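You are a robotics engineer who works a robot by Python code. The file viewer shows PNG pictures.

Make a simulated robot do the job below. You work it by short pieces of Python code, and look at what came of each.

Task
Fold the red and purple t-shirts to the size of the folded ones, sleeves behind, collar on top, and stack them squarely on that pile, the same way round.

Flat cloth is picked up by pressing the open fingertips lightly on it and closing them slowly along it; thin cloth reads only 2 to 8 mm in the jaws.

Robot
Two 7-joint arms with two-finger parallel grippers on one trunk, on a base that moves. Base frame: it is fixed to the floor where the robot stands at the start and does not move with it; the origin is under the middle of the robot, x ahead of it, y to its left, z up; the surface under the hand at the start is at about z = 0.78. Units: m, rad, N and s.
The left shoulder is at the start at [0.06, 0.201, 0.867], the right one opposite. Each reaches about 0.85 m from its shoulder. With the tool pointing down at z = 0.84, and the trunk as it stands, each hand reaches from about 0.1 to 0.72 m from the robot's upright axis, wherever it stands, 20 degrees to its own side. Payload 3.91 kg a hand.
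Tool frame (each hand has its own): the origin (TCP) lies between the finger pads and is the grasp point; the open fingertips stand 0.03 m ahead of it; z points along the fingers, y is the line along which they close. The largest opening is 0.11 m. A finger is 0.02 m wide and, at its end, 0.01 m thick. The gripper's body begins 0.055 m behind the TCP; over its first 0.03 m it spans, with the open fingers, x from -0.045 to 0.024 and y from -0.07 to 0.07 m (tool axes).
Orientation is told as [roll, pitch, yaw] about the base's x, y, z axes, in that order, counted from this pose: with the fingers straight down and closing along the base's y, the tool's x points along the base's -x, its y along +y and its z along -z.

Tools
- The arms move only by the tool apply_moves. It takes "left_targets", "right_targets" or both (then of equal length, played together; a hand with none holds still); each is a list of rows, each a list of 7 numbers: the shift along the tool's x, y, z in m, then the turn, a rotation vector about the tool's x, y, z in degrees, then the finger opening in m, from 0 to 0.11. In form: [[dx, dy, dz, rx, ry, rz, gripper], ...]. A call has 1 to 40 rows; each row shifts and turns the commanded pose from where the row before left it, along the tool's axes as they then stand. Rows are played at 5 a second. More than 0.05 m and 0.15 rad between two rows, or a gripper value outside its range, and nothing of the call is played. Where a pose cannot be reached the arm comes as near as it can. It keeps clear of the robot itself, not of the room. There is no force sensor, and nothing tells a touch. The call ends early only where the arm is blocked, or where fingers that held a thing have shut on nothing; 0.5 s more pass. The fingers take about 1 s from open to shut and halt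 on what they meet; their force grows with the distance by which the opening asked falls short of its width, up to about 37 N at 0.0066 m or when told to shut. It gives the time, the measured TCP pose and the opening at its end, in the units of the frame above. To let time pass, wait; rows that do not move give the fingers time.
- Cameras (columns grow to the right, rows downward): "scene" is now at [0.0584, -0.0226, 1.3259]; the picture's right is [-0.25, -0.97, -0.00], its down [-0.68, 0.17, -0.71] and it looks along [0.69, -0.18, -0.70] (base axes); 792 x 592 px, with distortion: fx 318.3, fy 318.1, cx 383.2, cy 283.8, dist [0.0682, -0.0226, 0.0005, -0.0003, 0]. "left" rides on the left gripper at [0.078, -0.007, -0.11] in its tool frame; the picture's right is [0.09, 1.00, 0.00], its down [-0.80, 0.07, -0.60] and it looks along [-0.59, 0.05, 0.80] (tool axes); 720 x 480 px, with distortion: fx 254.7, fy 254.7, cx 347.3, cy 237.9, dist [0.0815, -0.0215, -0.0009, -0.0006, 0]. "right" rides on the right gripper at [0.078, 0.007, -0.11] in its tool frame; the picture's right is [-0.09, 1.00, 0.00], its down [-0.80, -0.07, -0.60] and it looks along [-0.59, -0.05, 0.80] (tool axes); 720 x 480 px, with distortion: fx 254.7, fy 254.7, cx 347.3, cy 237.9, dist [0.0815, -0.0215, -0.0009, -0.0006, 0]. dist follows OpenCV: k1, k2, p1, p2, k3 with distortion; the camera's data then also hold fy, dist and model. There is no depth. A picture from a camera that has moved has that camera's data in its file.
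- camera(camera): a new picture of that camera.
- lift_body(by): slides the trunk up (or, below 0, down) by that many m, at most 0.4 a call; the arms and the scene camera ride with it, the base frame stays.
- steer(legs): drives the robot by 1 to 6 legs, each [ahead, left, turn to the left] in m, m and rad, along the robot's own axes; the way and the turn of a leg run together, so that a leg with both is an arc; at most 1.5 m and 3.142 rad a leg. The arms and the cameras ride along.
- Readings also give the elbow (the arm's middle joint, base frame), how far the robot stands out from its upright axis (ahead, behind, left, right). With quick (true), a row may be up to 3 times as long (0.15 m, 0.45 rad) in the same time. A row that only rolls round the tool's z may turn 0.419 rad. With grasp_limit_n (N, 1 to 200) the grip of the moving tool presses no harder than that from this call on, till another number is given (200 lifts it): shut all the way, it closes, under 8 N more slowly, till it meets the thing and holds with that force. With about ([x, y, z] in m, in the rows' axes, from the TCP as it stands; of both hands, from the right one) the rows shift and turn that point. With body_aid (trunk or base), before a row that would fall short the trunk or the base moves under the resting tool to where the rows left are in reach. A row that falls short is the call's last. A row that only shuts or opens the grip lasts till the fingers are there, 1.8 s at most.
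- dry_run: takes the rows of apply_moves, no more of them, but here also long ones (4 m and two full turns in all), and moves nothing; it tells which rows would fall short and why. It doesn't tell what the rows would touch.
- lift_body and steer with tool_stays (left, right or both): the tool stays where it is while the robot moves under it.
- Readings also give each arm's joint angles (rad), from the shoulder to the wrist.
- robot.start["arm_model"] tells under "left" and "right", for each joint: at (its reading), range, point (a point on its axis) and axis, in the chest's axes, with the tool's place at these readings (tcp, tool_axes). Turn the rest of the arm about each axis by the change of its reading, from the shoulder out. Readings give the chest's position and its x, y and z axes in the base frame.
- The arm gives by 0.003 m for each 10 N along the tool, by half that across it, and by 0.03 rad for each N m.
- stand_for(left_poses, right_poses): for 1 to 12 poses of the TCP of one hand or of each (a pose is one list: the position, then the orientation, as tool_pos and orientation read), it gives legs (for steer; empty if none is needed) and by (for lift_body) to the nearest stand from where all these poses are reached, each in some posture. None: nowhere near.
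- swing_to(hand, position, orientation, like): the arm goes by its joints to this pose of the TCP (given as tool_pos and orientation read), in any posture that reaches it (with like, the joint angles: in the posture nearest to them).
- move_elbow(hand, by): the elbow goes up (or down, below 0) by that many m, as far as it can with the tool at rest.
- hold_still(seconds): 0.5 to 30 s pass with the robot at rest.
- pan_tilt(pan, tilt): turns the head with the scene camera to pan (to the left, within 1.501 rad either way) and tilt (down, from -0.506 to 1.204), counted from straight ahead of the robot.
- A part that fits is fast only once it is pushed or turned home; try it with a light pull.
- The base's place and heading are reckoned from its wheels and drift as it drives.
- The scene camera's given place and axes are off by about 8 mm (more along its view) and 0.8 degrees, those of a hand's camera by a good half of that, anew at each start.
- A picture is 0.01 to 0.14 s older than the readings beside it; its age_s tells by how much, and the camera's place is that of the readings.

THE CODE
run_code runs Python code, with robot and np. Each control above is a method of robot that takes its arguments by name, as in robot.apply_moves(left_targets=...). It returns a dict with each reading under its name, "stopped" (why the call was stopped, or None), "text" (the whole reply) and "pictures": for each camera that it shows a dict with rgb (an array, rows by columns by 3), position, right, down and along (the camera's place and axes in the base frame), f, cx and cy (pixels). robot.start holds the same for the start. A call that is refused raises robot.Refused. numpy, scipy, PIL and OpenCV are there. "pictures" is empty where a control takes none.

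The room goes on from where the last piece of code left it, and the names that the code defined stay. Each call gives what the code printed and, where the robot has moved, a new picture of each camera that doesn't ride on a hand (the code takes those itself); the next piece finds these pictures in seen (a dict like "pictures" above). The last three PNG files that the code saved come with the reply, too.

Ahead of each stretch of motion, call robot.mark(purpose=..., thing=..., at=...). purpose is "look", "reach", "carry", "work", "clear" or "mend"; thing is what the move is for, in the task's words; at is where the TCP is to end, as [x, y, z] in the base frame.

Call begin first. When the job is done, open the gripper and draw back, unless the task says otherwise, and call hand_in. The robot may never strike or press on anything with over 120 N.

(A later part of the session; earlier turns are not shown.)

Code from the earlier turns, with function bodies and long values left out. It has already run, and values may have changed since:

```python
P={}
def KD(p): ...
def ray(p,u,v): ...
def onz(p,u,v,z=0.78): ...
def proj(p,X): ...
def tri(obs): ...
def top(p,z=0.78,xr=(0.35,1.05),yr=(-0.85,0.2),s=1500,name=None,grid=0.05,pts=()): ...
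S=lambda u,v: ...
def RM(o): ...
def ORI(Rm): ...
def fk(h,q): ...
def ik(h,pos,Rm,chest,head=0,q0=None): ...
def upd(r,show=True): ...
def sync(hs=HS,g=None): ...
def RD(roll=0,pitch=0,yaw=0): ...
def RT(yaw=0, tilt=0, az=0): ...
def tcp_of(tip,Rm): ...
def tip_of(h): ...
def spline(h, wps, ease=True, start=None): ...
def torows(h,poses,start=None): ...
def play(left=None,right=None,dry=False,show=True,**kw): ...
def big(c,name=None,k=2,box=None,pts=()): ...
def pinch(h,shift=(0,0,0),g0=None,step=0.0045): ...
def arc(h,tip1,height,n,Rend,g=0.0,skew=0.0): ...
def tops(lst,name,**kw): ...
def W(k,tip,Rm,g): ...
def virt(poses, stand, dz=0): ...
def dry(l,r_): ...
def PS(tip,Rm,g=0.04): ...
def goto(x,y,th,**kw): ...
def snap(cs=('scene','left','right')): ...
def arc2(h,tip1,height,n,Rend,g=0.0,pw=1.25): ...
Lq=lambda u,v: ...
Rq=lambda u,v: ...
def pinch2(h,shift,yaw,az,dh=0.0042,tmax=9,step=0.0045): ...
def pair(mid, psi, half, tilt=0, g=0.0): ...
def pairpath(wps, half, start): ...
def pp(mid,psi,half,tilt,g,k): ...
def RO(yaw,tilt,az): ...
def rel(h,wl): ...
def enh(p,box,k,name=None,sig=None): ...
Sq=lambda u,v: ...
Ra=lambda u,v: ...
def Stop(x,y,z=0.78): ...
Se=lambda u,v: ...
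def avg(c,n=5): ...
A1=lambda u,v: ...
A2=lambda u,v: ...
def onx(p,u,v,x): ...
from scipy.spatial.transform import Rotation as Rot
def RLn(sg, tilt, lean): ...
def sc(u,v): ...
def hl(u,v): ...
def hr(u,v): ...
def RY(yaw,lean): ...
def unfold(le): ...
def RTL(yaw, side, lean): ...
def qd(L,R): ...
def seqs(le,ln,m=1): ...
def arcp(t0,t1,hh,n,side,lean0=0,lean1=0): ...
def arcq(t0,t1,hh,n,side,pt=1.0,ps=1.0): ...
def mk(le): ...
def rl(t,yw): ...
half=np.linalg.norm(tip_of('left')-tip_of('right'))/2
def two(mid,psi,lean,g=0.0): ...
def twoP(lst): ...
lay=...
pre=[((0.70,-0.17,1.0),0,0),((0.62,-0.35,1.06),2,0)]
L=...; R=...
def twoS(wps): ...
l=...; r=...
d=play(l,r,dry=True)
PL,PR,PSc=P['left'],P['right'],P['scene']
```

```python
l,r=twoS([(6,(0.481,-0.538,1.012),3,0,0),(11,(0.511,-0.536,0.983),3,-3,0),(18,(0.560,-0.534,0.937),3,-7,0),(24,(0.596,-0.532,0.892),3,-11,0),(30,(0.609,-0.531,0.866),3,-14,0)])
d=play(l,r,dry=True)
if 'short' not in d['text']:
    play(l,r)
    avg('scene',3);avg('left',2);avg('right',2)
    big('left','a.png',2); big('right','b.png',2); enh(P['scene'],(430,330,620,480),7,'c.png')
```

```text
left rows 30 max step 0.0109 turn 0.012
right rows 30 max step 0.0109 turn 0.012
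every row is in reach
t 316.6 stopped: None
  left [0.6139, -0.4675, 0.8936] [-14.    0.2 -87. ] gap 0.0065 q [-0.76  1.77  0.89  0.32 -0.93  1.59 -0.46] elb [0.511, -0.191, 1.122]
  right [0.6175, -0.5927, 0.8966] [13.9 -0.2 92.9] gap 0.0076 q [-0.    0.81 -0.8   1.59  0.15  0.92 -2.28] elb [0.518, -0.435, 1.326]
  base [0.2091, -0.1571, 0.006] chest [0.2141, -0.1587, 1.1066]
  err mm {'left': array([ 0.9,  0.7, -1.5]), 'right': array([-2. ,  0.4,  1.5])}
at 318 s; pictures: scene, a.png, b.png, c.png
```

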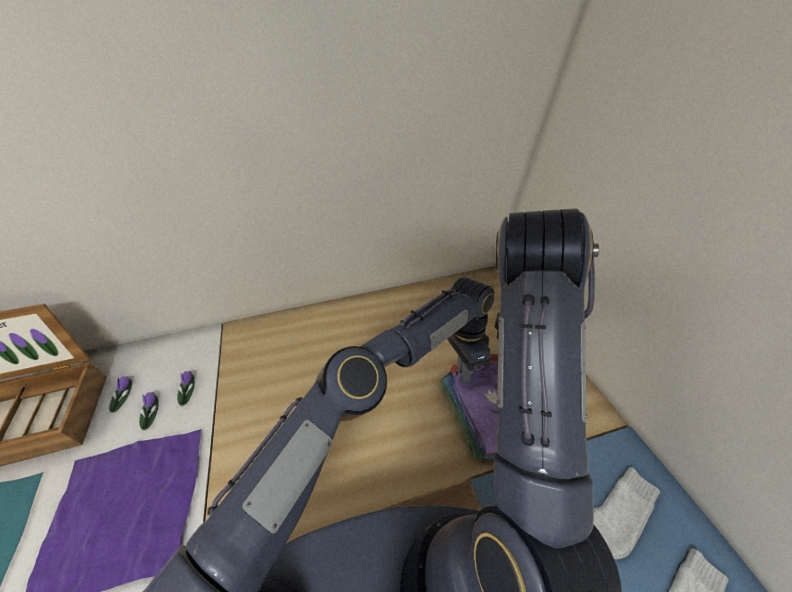

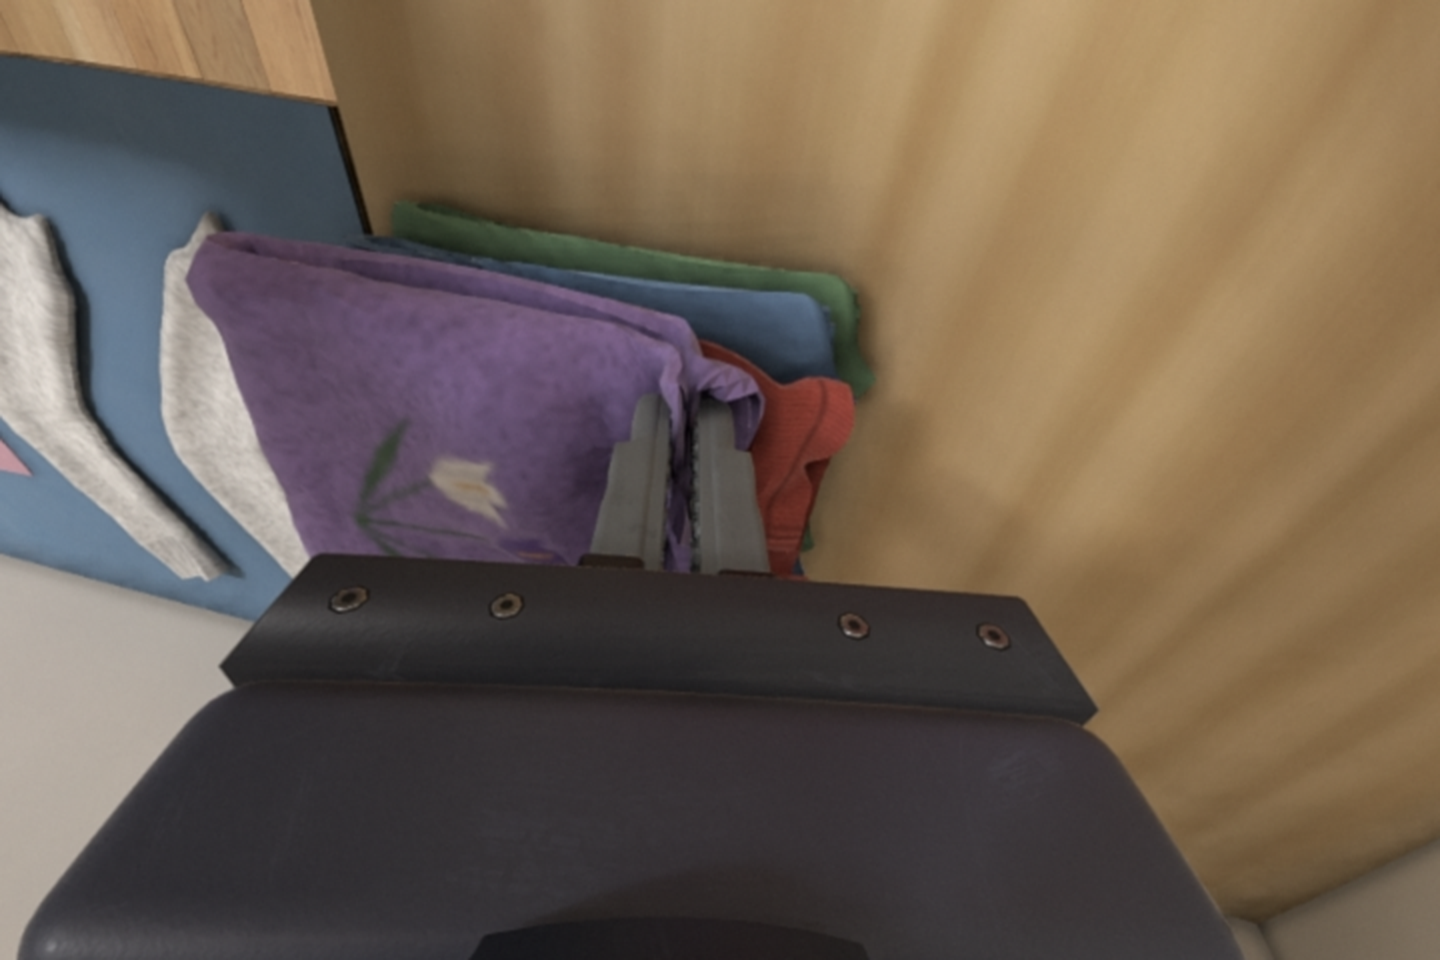

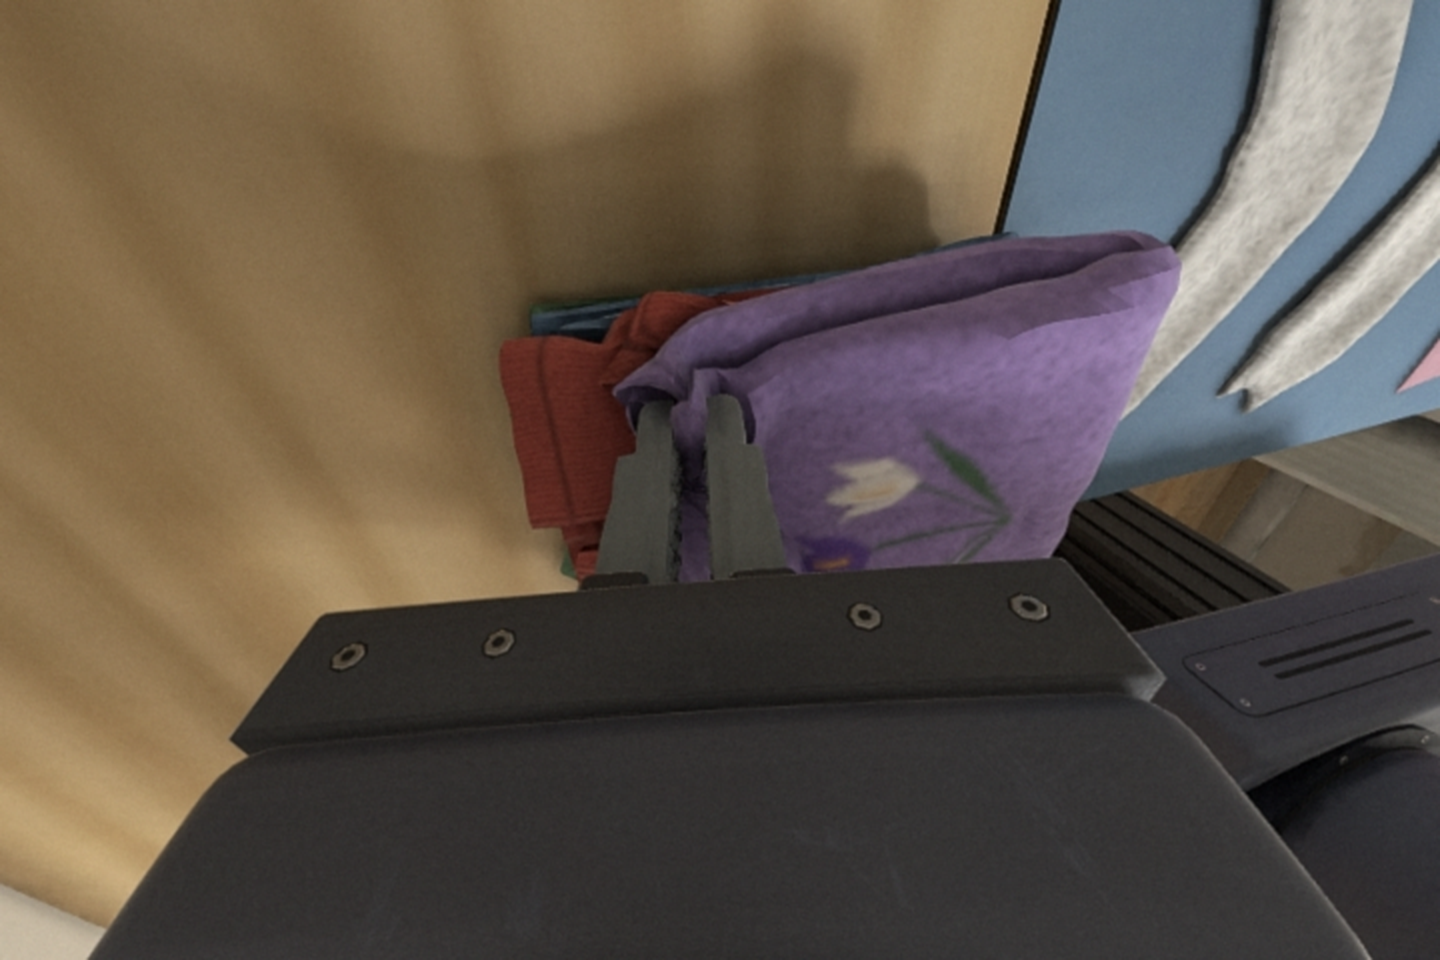

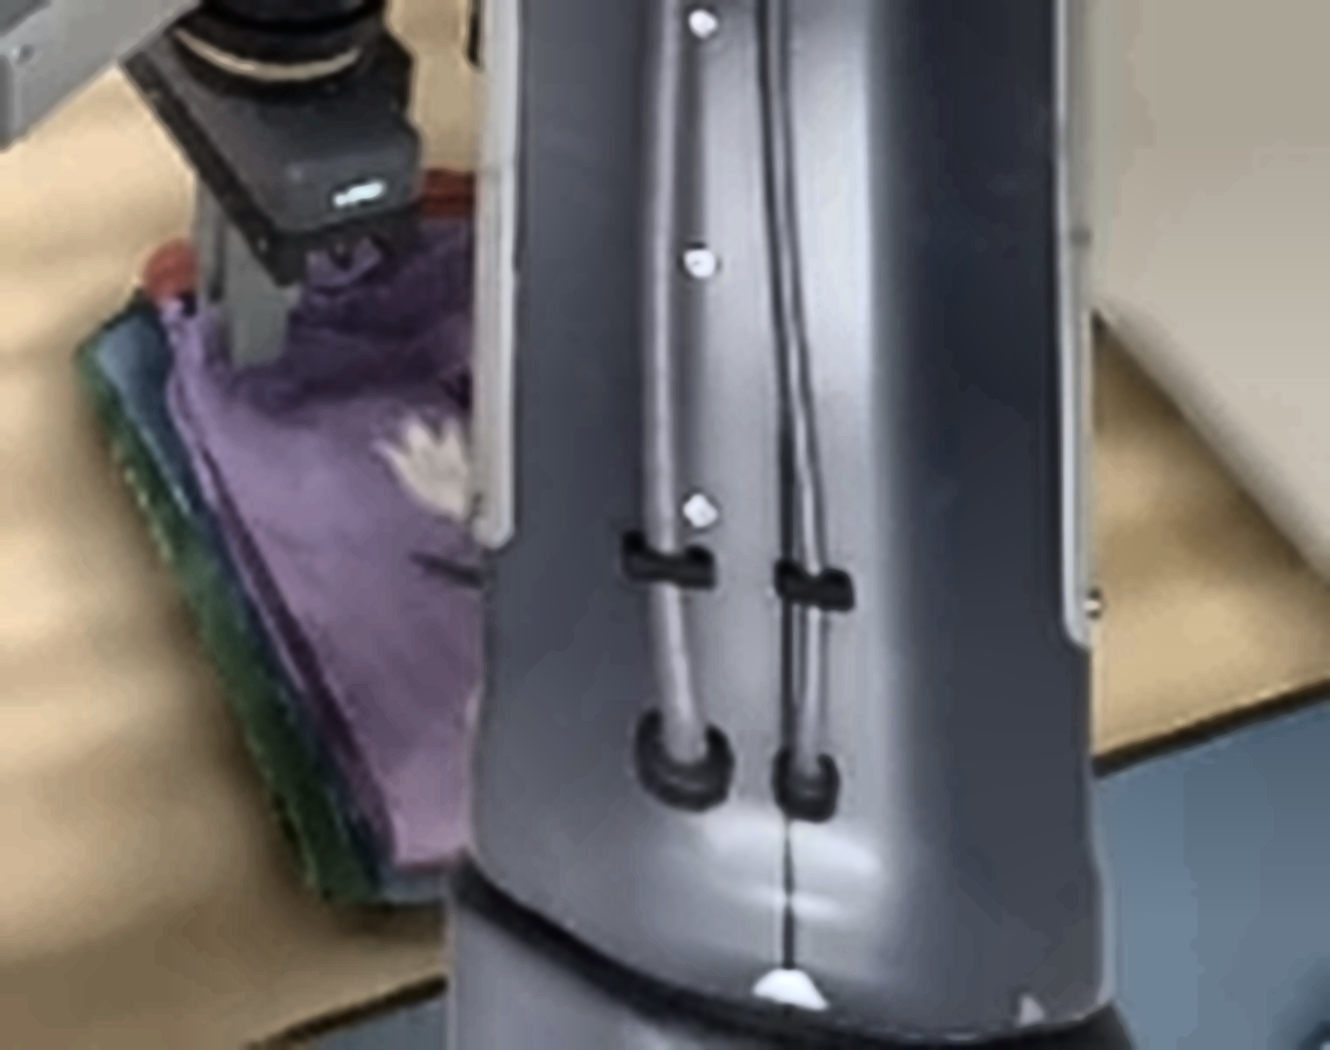

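```python
PL,PR,PSc=P['left'],P['right'],P['scene']
def sc2(u,v): return (PSc,430+u/7-0.5,330+v/7-0.5)
print('print base',tri([hl(358,520),hr(1008,520)]))
print('purple near-left top',tri([hl(188,280),sc2(398,862)]))
print('green near-left',tri([hl(393,207),sc2(320,900)]))
for z in (0.85,0.86,0.87):
    print(z,'L fold',np.round(onz(*hl(188,280),z),3),np.round(onz(*hl(215,234),z),3),'L mid',np.round(onz(*hl(310,560),z),3),'R fold',np.round(onz(*hr(1181,270),z),3),np.round(onz(*hr(1140,232),z),3),'R mid',np.round(onz(*hr(1055,555),z),3))
tops([(PL,0.86),(PR,0.86)],'a.png',xr=(0.40,0.72),yr=(-0.68,-0.40),s=3000,grid=0.02)
tops([(PL,0.812),(PR,0.812)],'b.png',xr=(0.40,0.72),yr=(-0.68,-0.40),s=3000,grid=0.02)
```

```text
print base (array([ 0.4907, -0.5371,  0.8809]), [0.0011, 0.0011])
purple near-left top (array([ 0.4459, -0.4493,  0.8653]), [0.0121, 0.0121])
green near-left (array([ 0.4583, -0.4416,  0.7881]), [0.0057, 0.0057])
0.85 L fold [ 0.419 -0.472  0.85 ] [ 0.439 -0.452  0.85 ] L mid [ 0.418 -0.616  0.85 ] R fold [ 0.424 -0.614  0.85 ] [ 0.449 -0.629  0.85 ] R mid [ 0.411 -0.468  0.85 ]
0.86 L fold [ 0.433 -0.466  0.86 ] [ 0.452 -0.448  0.86 ] L mid [ 0.432 -0.601  0.86 ] R fold [ 0.438 -0.617  0.86 ] [ 0.462 -0.632  0.86 ] R mid [ 0.426 -0.481  0.86 ]
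0.87 L fold [ 0.448 -0.46   0.87 ] [ 0.465 -0.444  0.87 ] L mid [ 0.446 -0.586  0.87 ] R fold [ 0.452 -0.621  0.87 ] [ 0.474 -0.634  0.87 ] R mid [ 0.441 -0.495  0.87 ]
at 318 s; pictures: a.png, b.png
```

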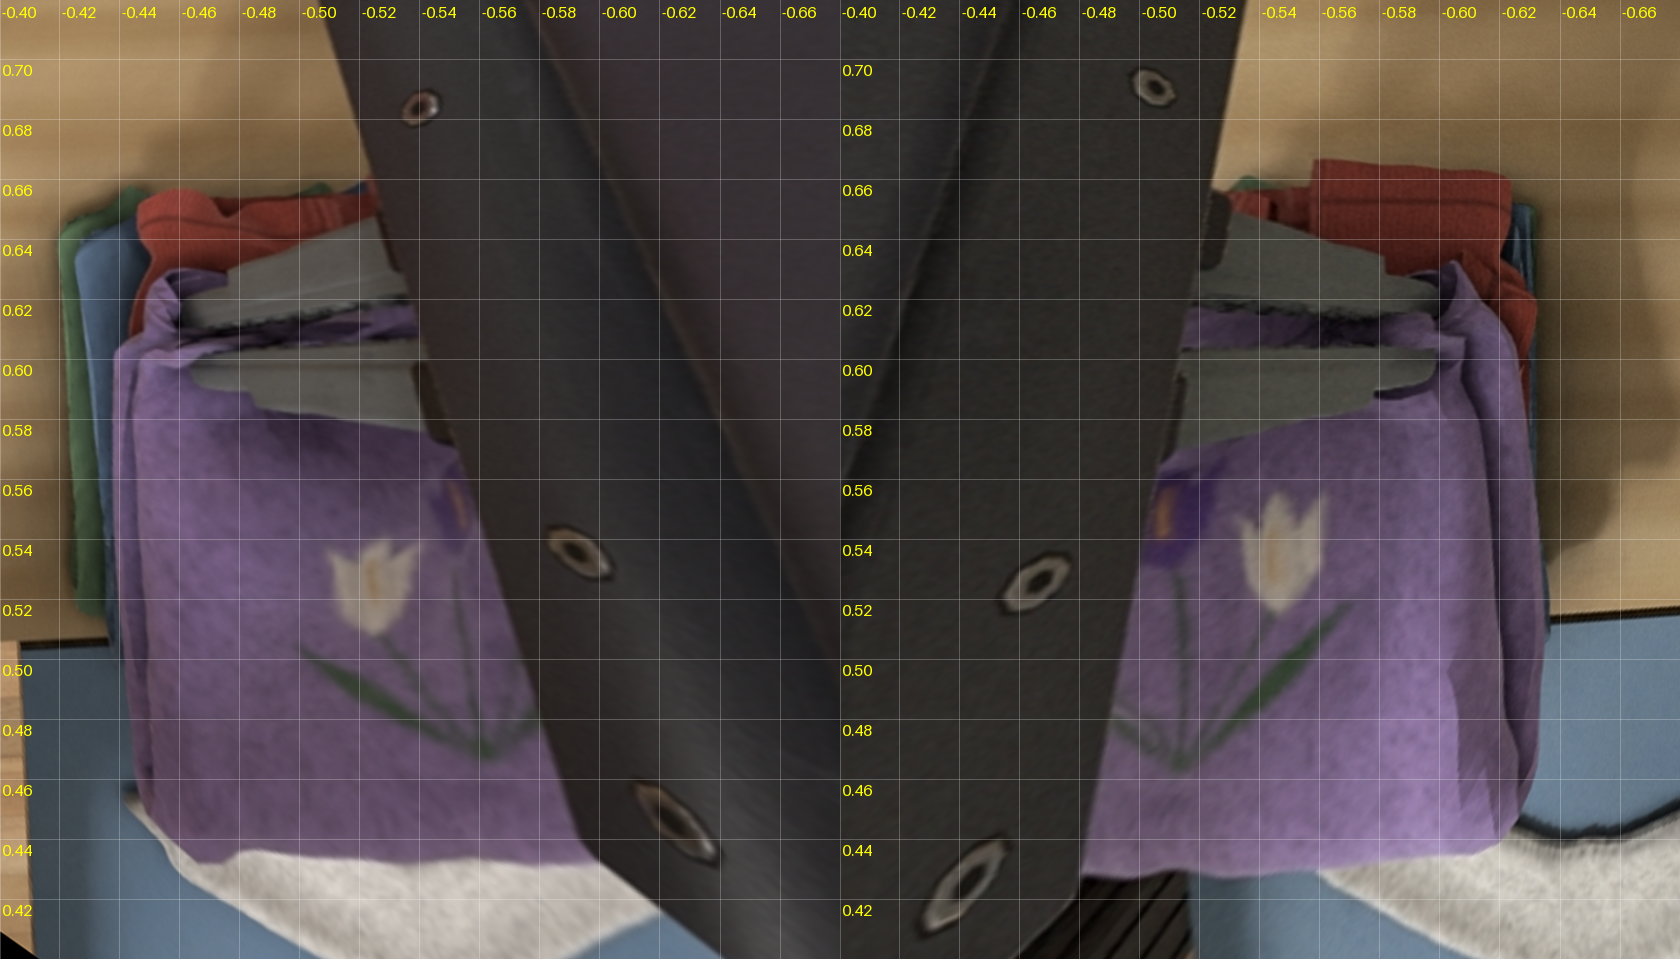

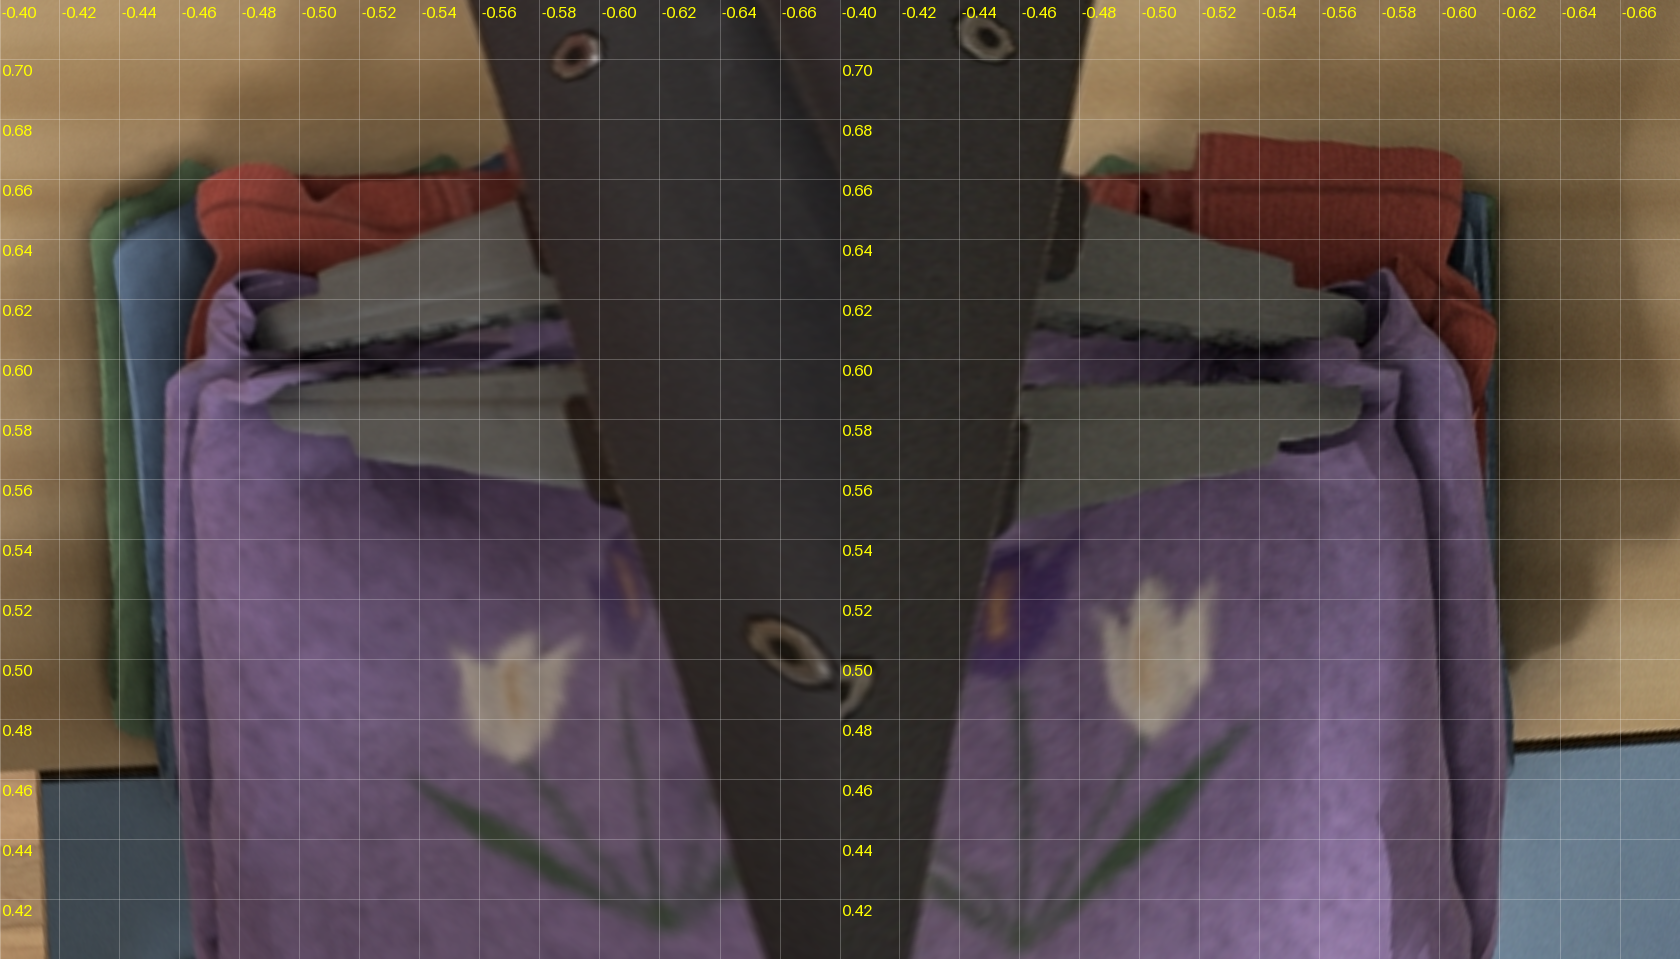

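```python
l,r=twoS([(3,(0.613,-0.531,0.865),3,-13,0.018),(8,(0.627,-0.530,0.865),3,-7,0.044)])
d=play(l,r,dry=True)
if 'short' not in d['text']:
    robot.mark(purpose='clear',thing='folded purple t-shirt',at=[0.64,-0.47,0.96])
    play(l,r)
    avg('left',2);avg('right',2)
    big('left','a.png',2); big('right','b.png',2)
```

```text
left rows 8 max step 0.0027 turn 0.021
right rows 8 max step 0.0027 turn 0.021
every row is in reach
t 323.7 stopped: None
  left [0.6279, -0.466, 0.8928] [ -7.1   0.2 -87. ] gap 0.0441 q [-0.74  1.73  0.83  0.43 -0.98  1.5  -0.4 ] elb [0.517, -0.184, 1.135]
  right [0.6327, -0.5928, 0.8962] [ 7.1  0.  92.9] gap 0.0437 q [ 0.02  0.76 -0.76  1.63  0.18  0.81 -2.31] elb [0.5069, -0.444, 1.335]
  base [0.2091, -0.1571, 0.006] chest [0.2141, -0.1588, 1.1066]
  err mm {'left': array([ 0.5,  1.4, -2. ]), 'right': array([-1.2, -0.6,  1.4])}
at 324 s; pictures: scene, a.png, b.png
```

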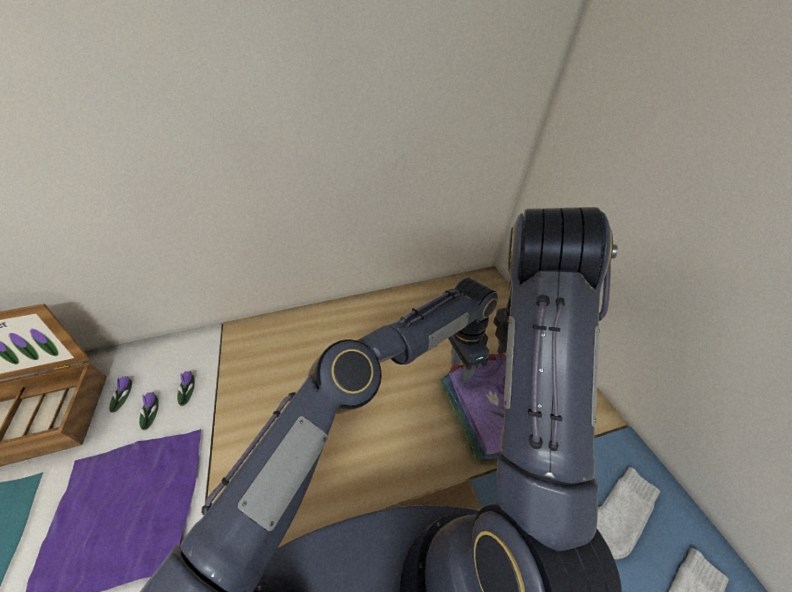

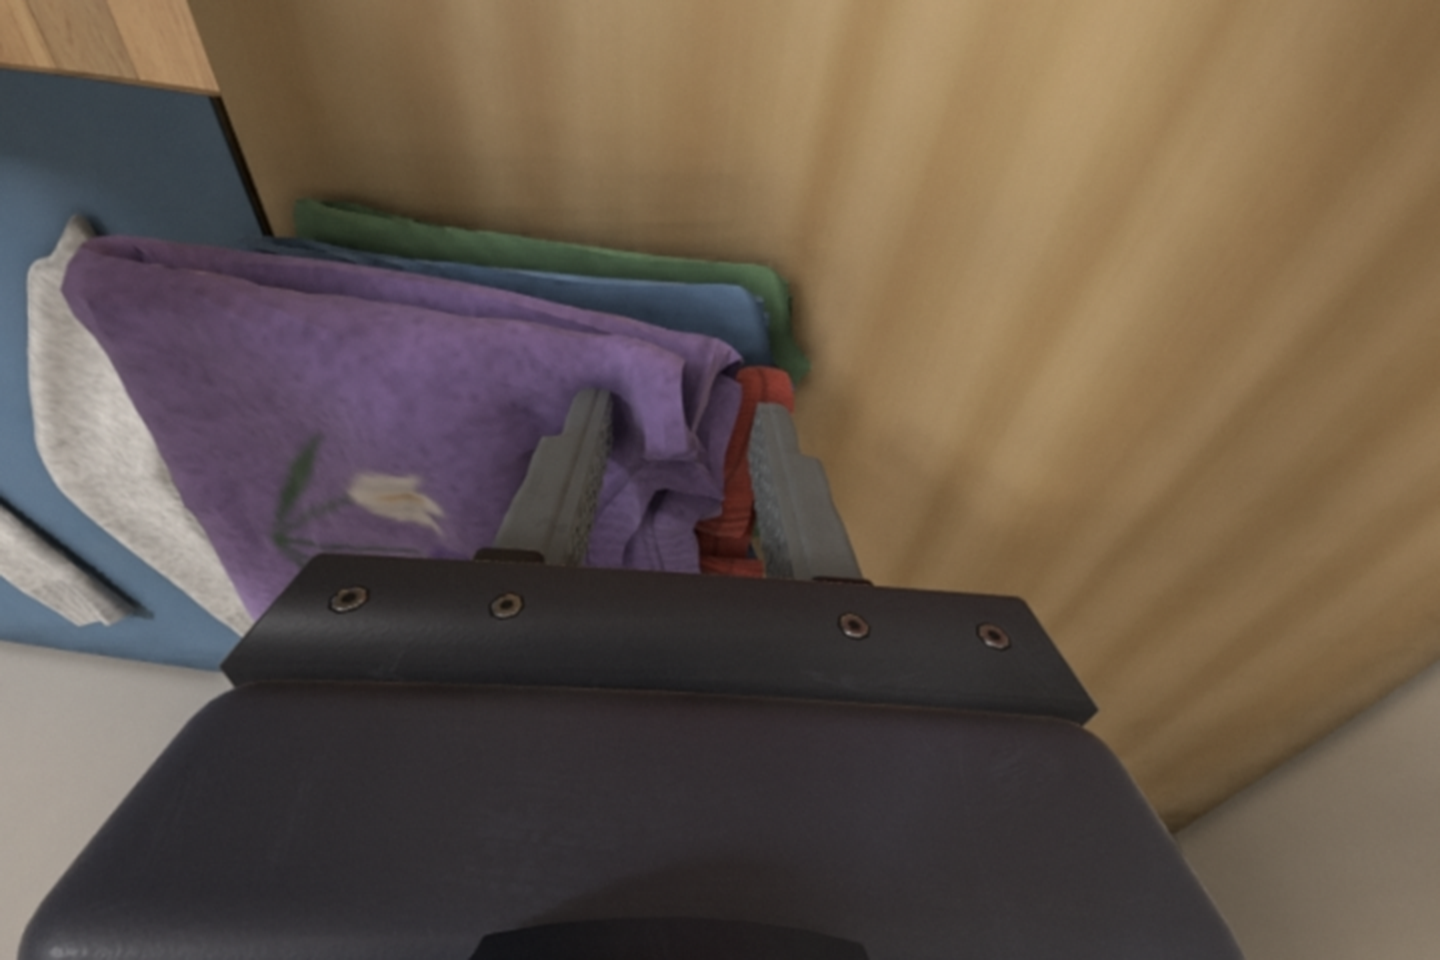

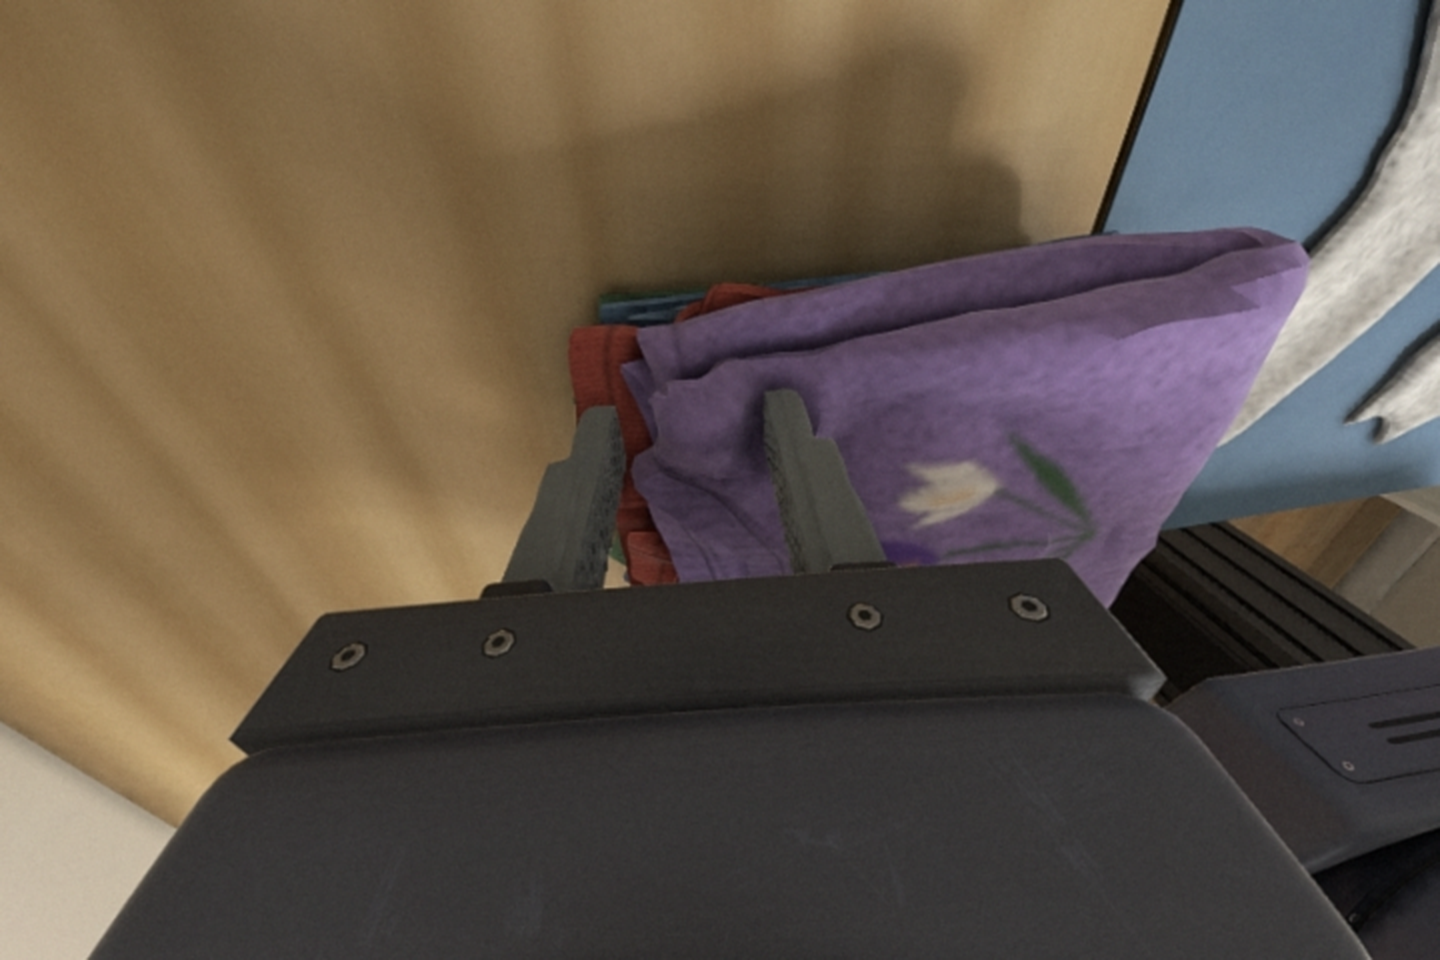

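```python
l,r=twoS([(5,(0.629,-0.530,0.905),3,-5,0.046),(13,(0.60,-0.530,1.02),3,0,0.06)])
d=play(l,r,dry=True)
if 'short' not in d['text']:
    robot.mark(purpose='clear',thing='pile of t-shirts',at=[0.597,-0.468,1.05])
    play(l,r)
    avg('left',3);avg('right',3);avg('scene',3)
    big('left','a.png',2); big('right','b.png',2)
    tops([(P['left'],0.86),(P['right'],0.86)],'c.png',xr=(0.40,0.72),yr=(-0.68,-0.40),s=3000,grid=0.02)
```

```text
left rows 13 max step 0.019 turn 0.011
right rows 13 max step 0.019 turn 0.011
every row is in reach
t 331.3 stopped: None
  left [0.5973, -0.467, 1.0483] [ -0.3   0.2 -87.1] gap 0.06 q [-0.82  1.45  0.86  0.57 -1.    1.66 -0.26] elb [0.501, -0.169, 1.23]
  right [0.6017, -0.5931, 1.0511] [ 0.3  0.  92.8] gap 0.0597 q [-0.28  0.34 -0.96  1.7  -0.01  1.03 -2.23] elb [0.381, -0.437, 1.418]
  base [0.2091, -0.1571, 0.006] chest [0.2134, -0.1588, 1.1073]
  err mm {'left': array([ 0.6,  0.6, -1.7]), 'right': array([-1.6, -0.7,  1.1])}
at 331 s; pictures: scene, a.png, b.png, c.png
```

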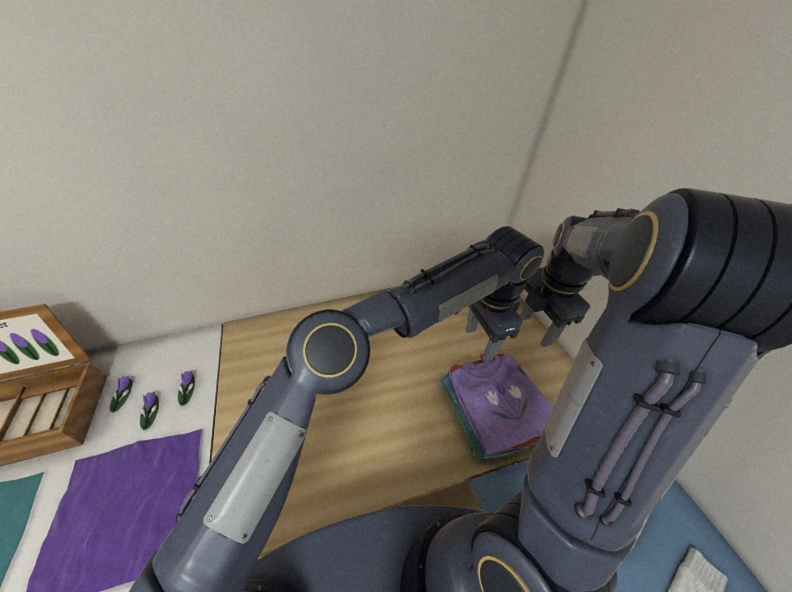

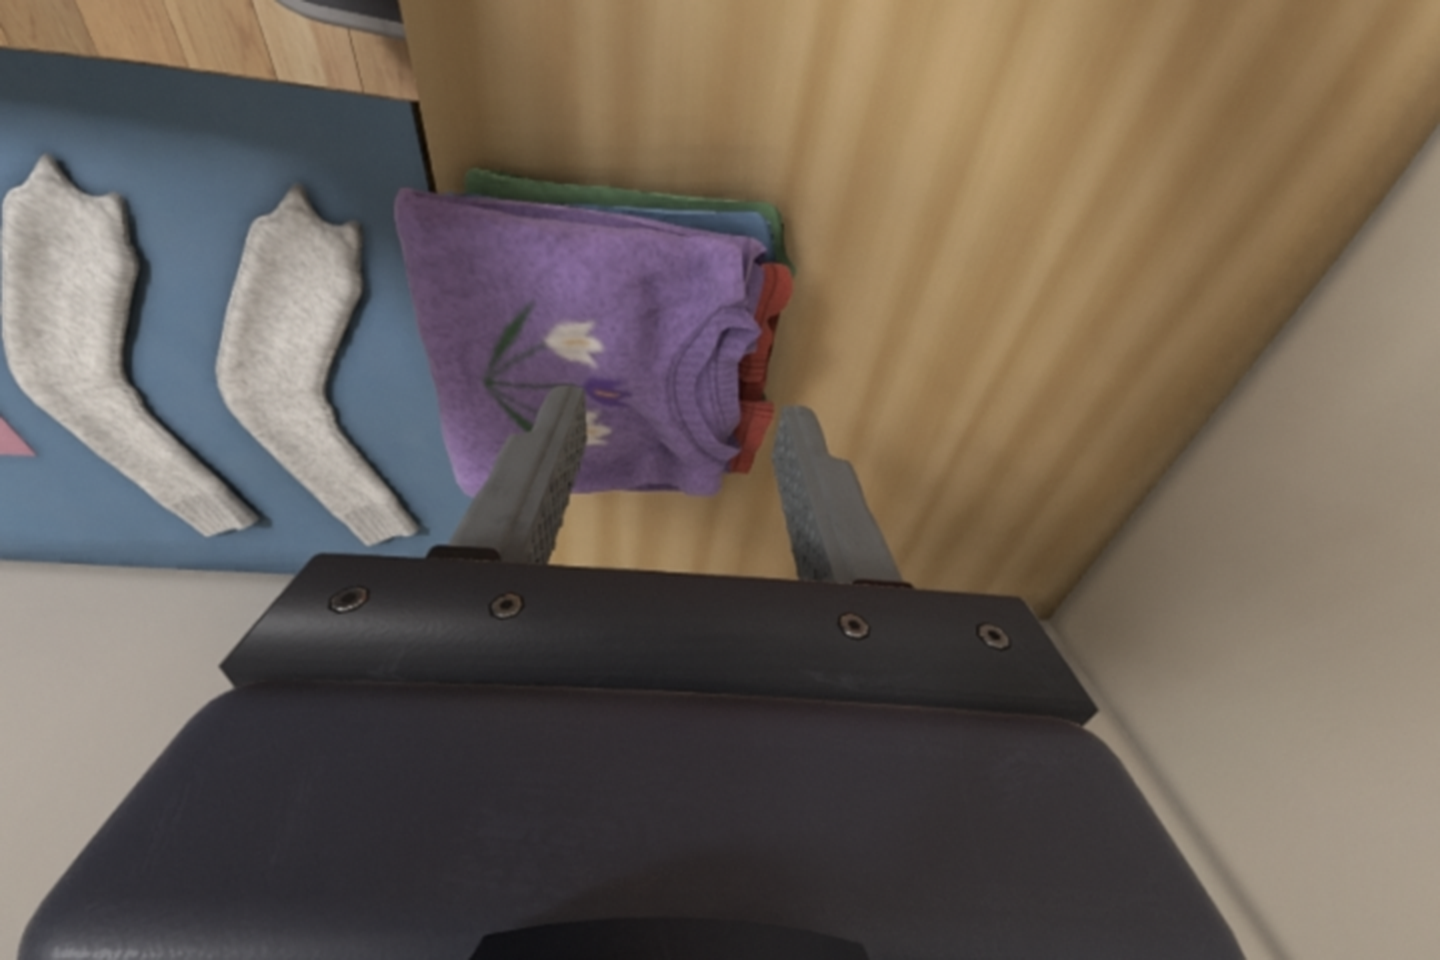

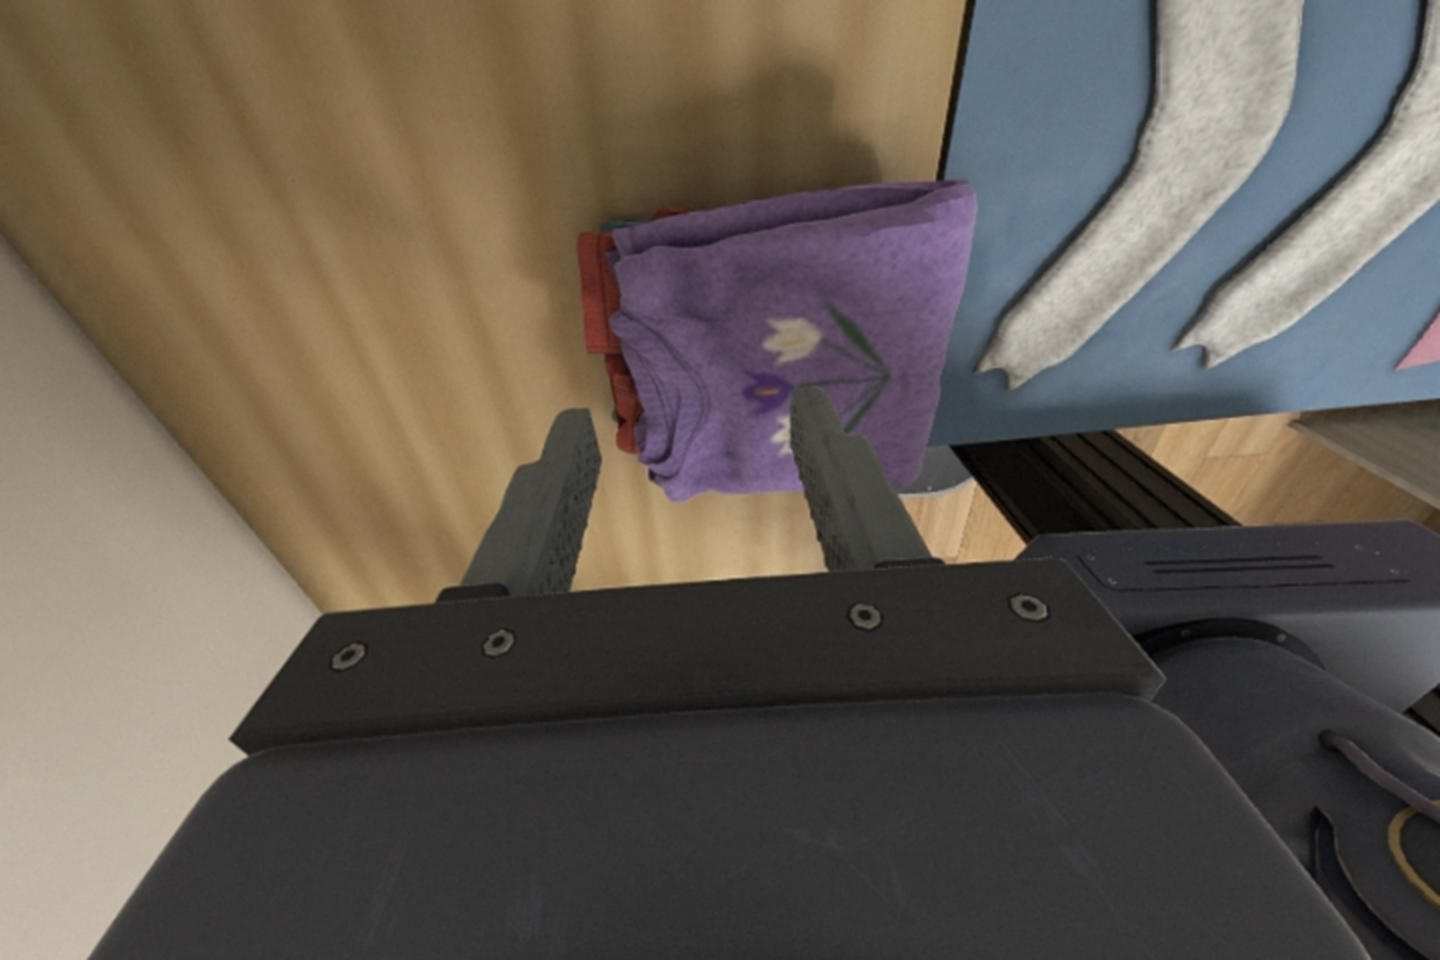

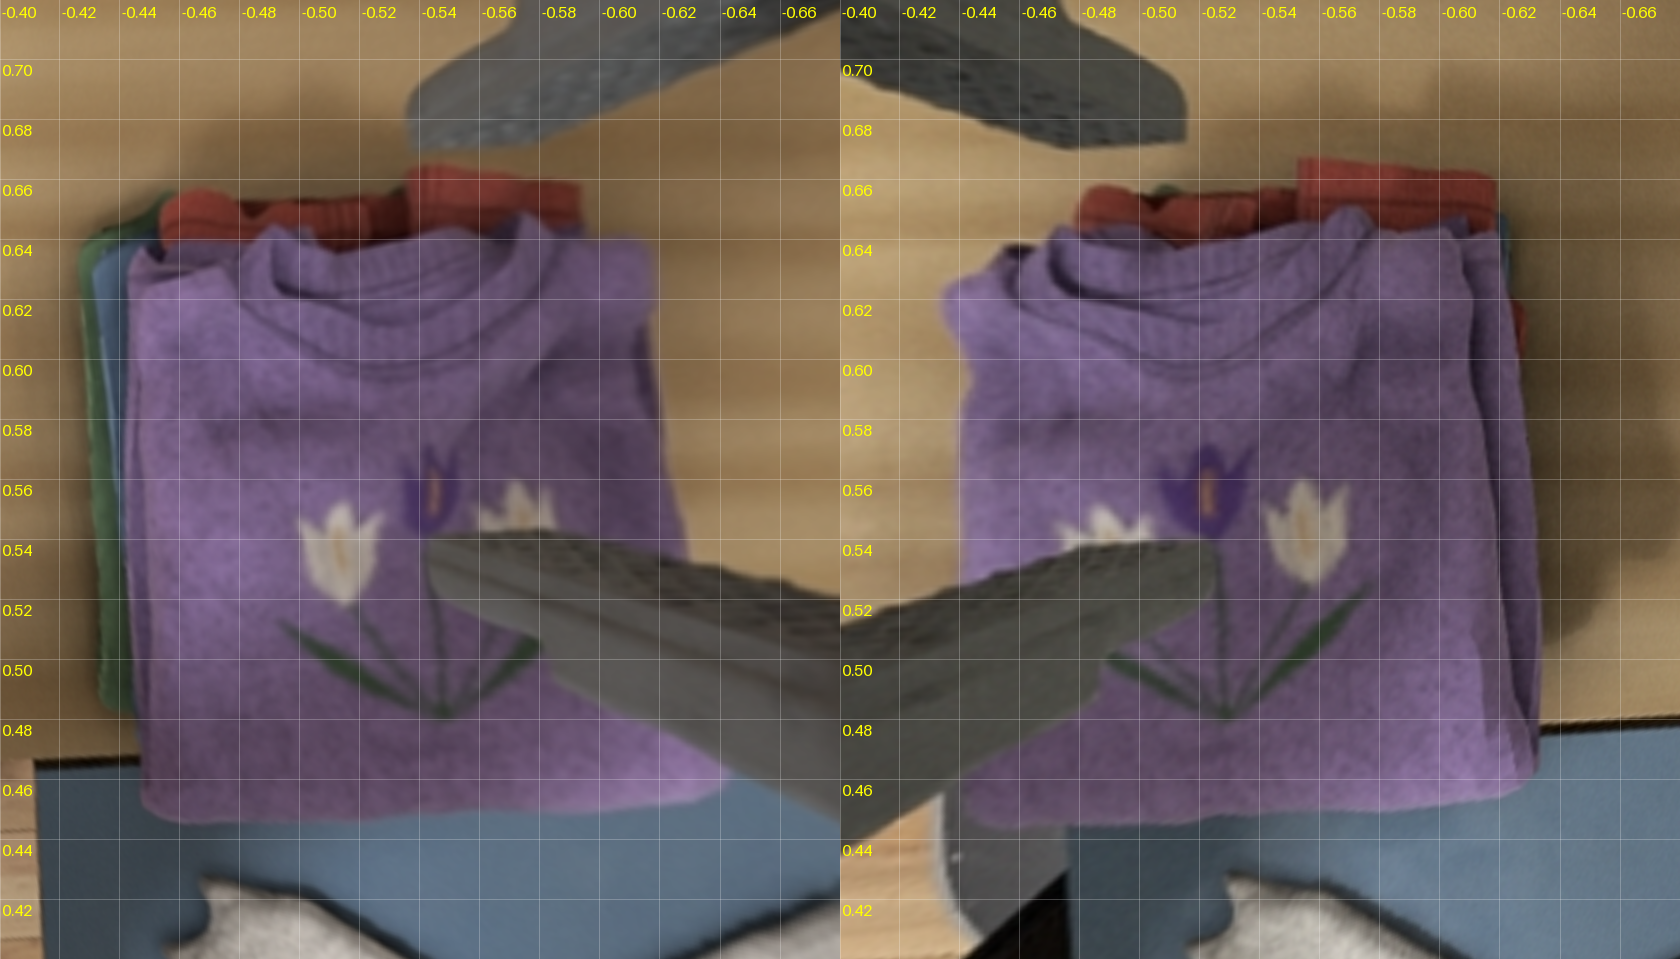

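```python
l=spline('left',[W(10,[0.59,-0.28,1.03],RT(-84,0,0),0.07),W(22,[0.57,-0.03,1.03],RT(-75,0,0),0.08)])
r=spline('right',[W(10,[0.595,-0.48,1.06],RT(85,0,0),0.07),W(22,[0.58,-0.27,1.06],RT(70,0,0),0.08)])
d=play(l,r,dry=True)
if 'short' not in d['text']:
    robot.mark(purpose='clear',thing='pile of t-shirts',at=[0.57,-0.03,1.06])
    play(l,r)
    avg('left',3);avg('right',3);avg('scene',5)
    enh(P['scene'],(420,330,600,480),7,'a.png'); big('left','b.png',2); big('right','c.png',2)
```

```text
left rows 22 max step 0.022 turn 0.013
right rows 22 max step 0.0207 turn 0.022
every row is in reach
t 336.9 stopped: None
  left [0.5703, -0.0295, 1.059] [ -0.3   0.2 -74.9] gap 0.0802 q [ 0.55  0.55  1.21  2.02 -0.82  1.31 -0.26] elb [0.42, 0.231, 1.347]
  right [0.5792, -0.2703, 1.092] [ 0.1 -0.1 70. ] gap 0.0809 q [-1.15  0.34 -0.85  1.93 -0.09  1.09 -0.85] elb [0.319, -0.371, 1.442]
  base [0.2091, -0.1571, 0.006] chest [0.2132, -0.1565, 1.107]
  err mm {'left': array([ 0.3,  0.5, -1. ]), 'right': array([-0.8, -0.3,  2. ])}
at 337 s; pictures: scene, a.png, b.png, c.png
```

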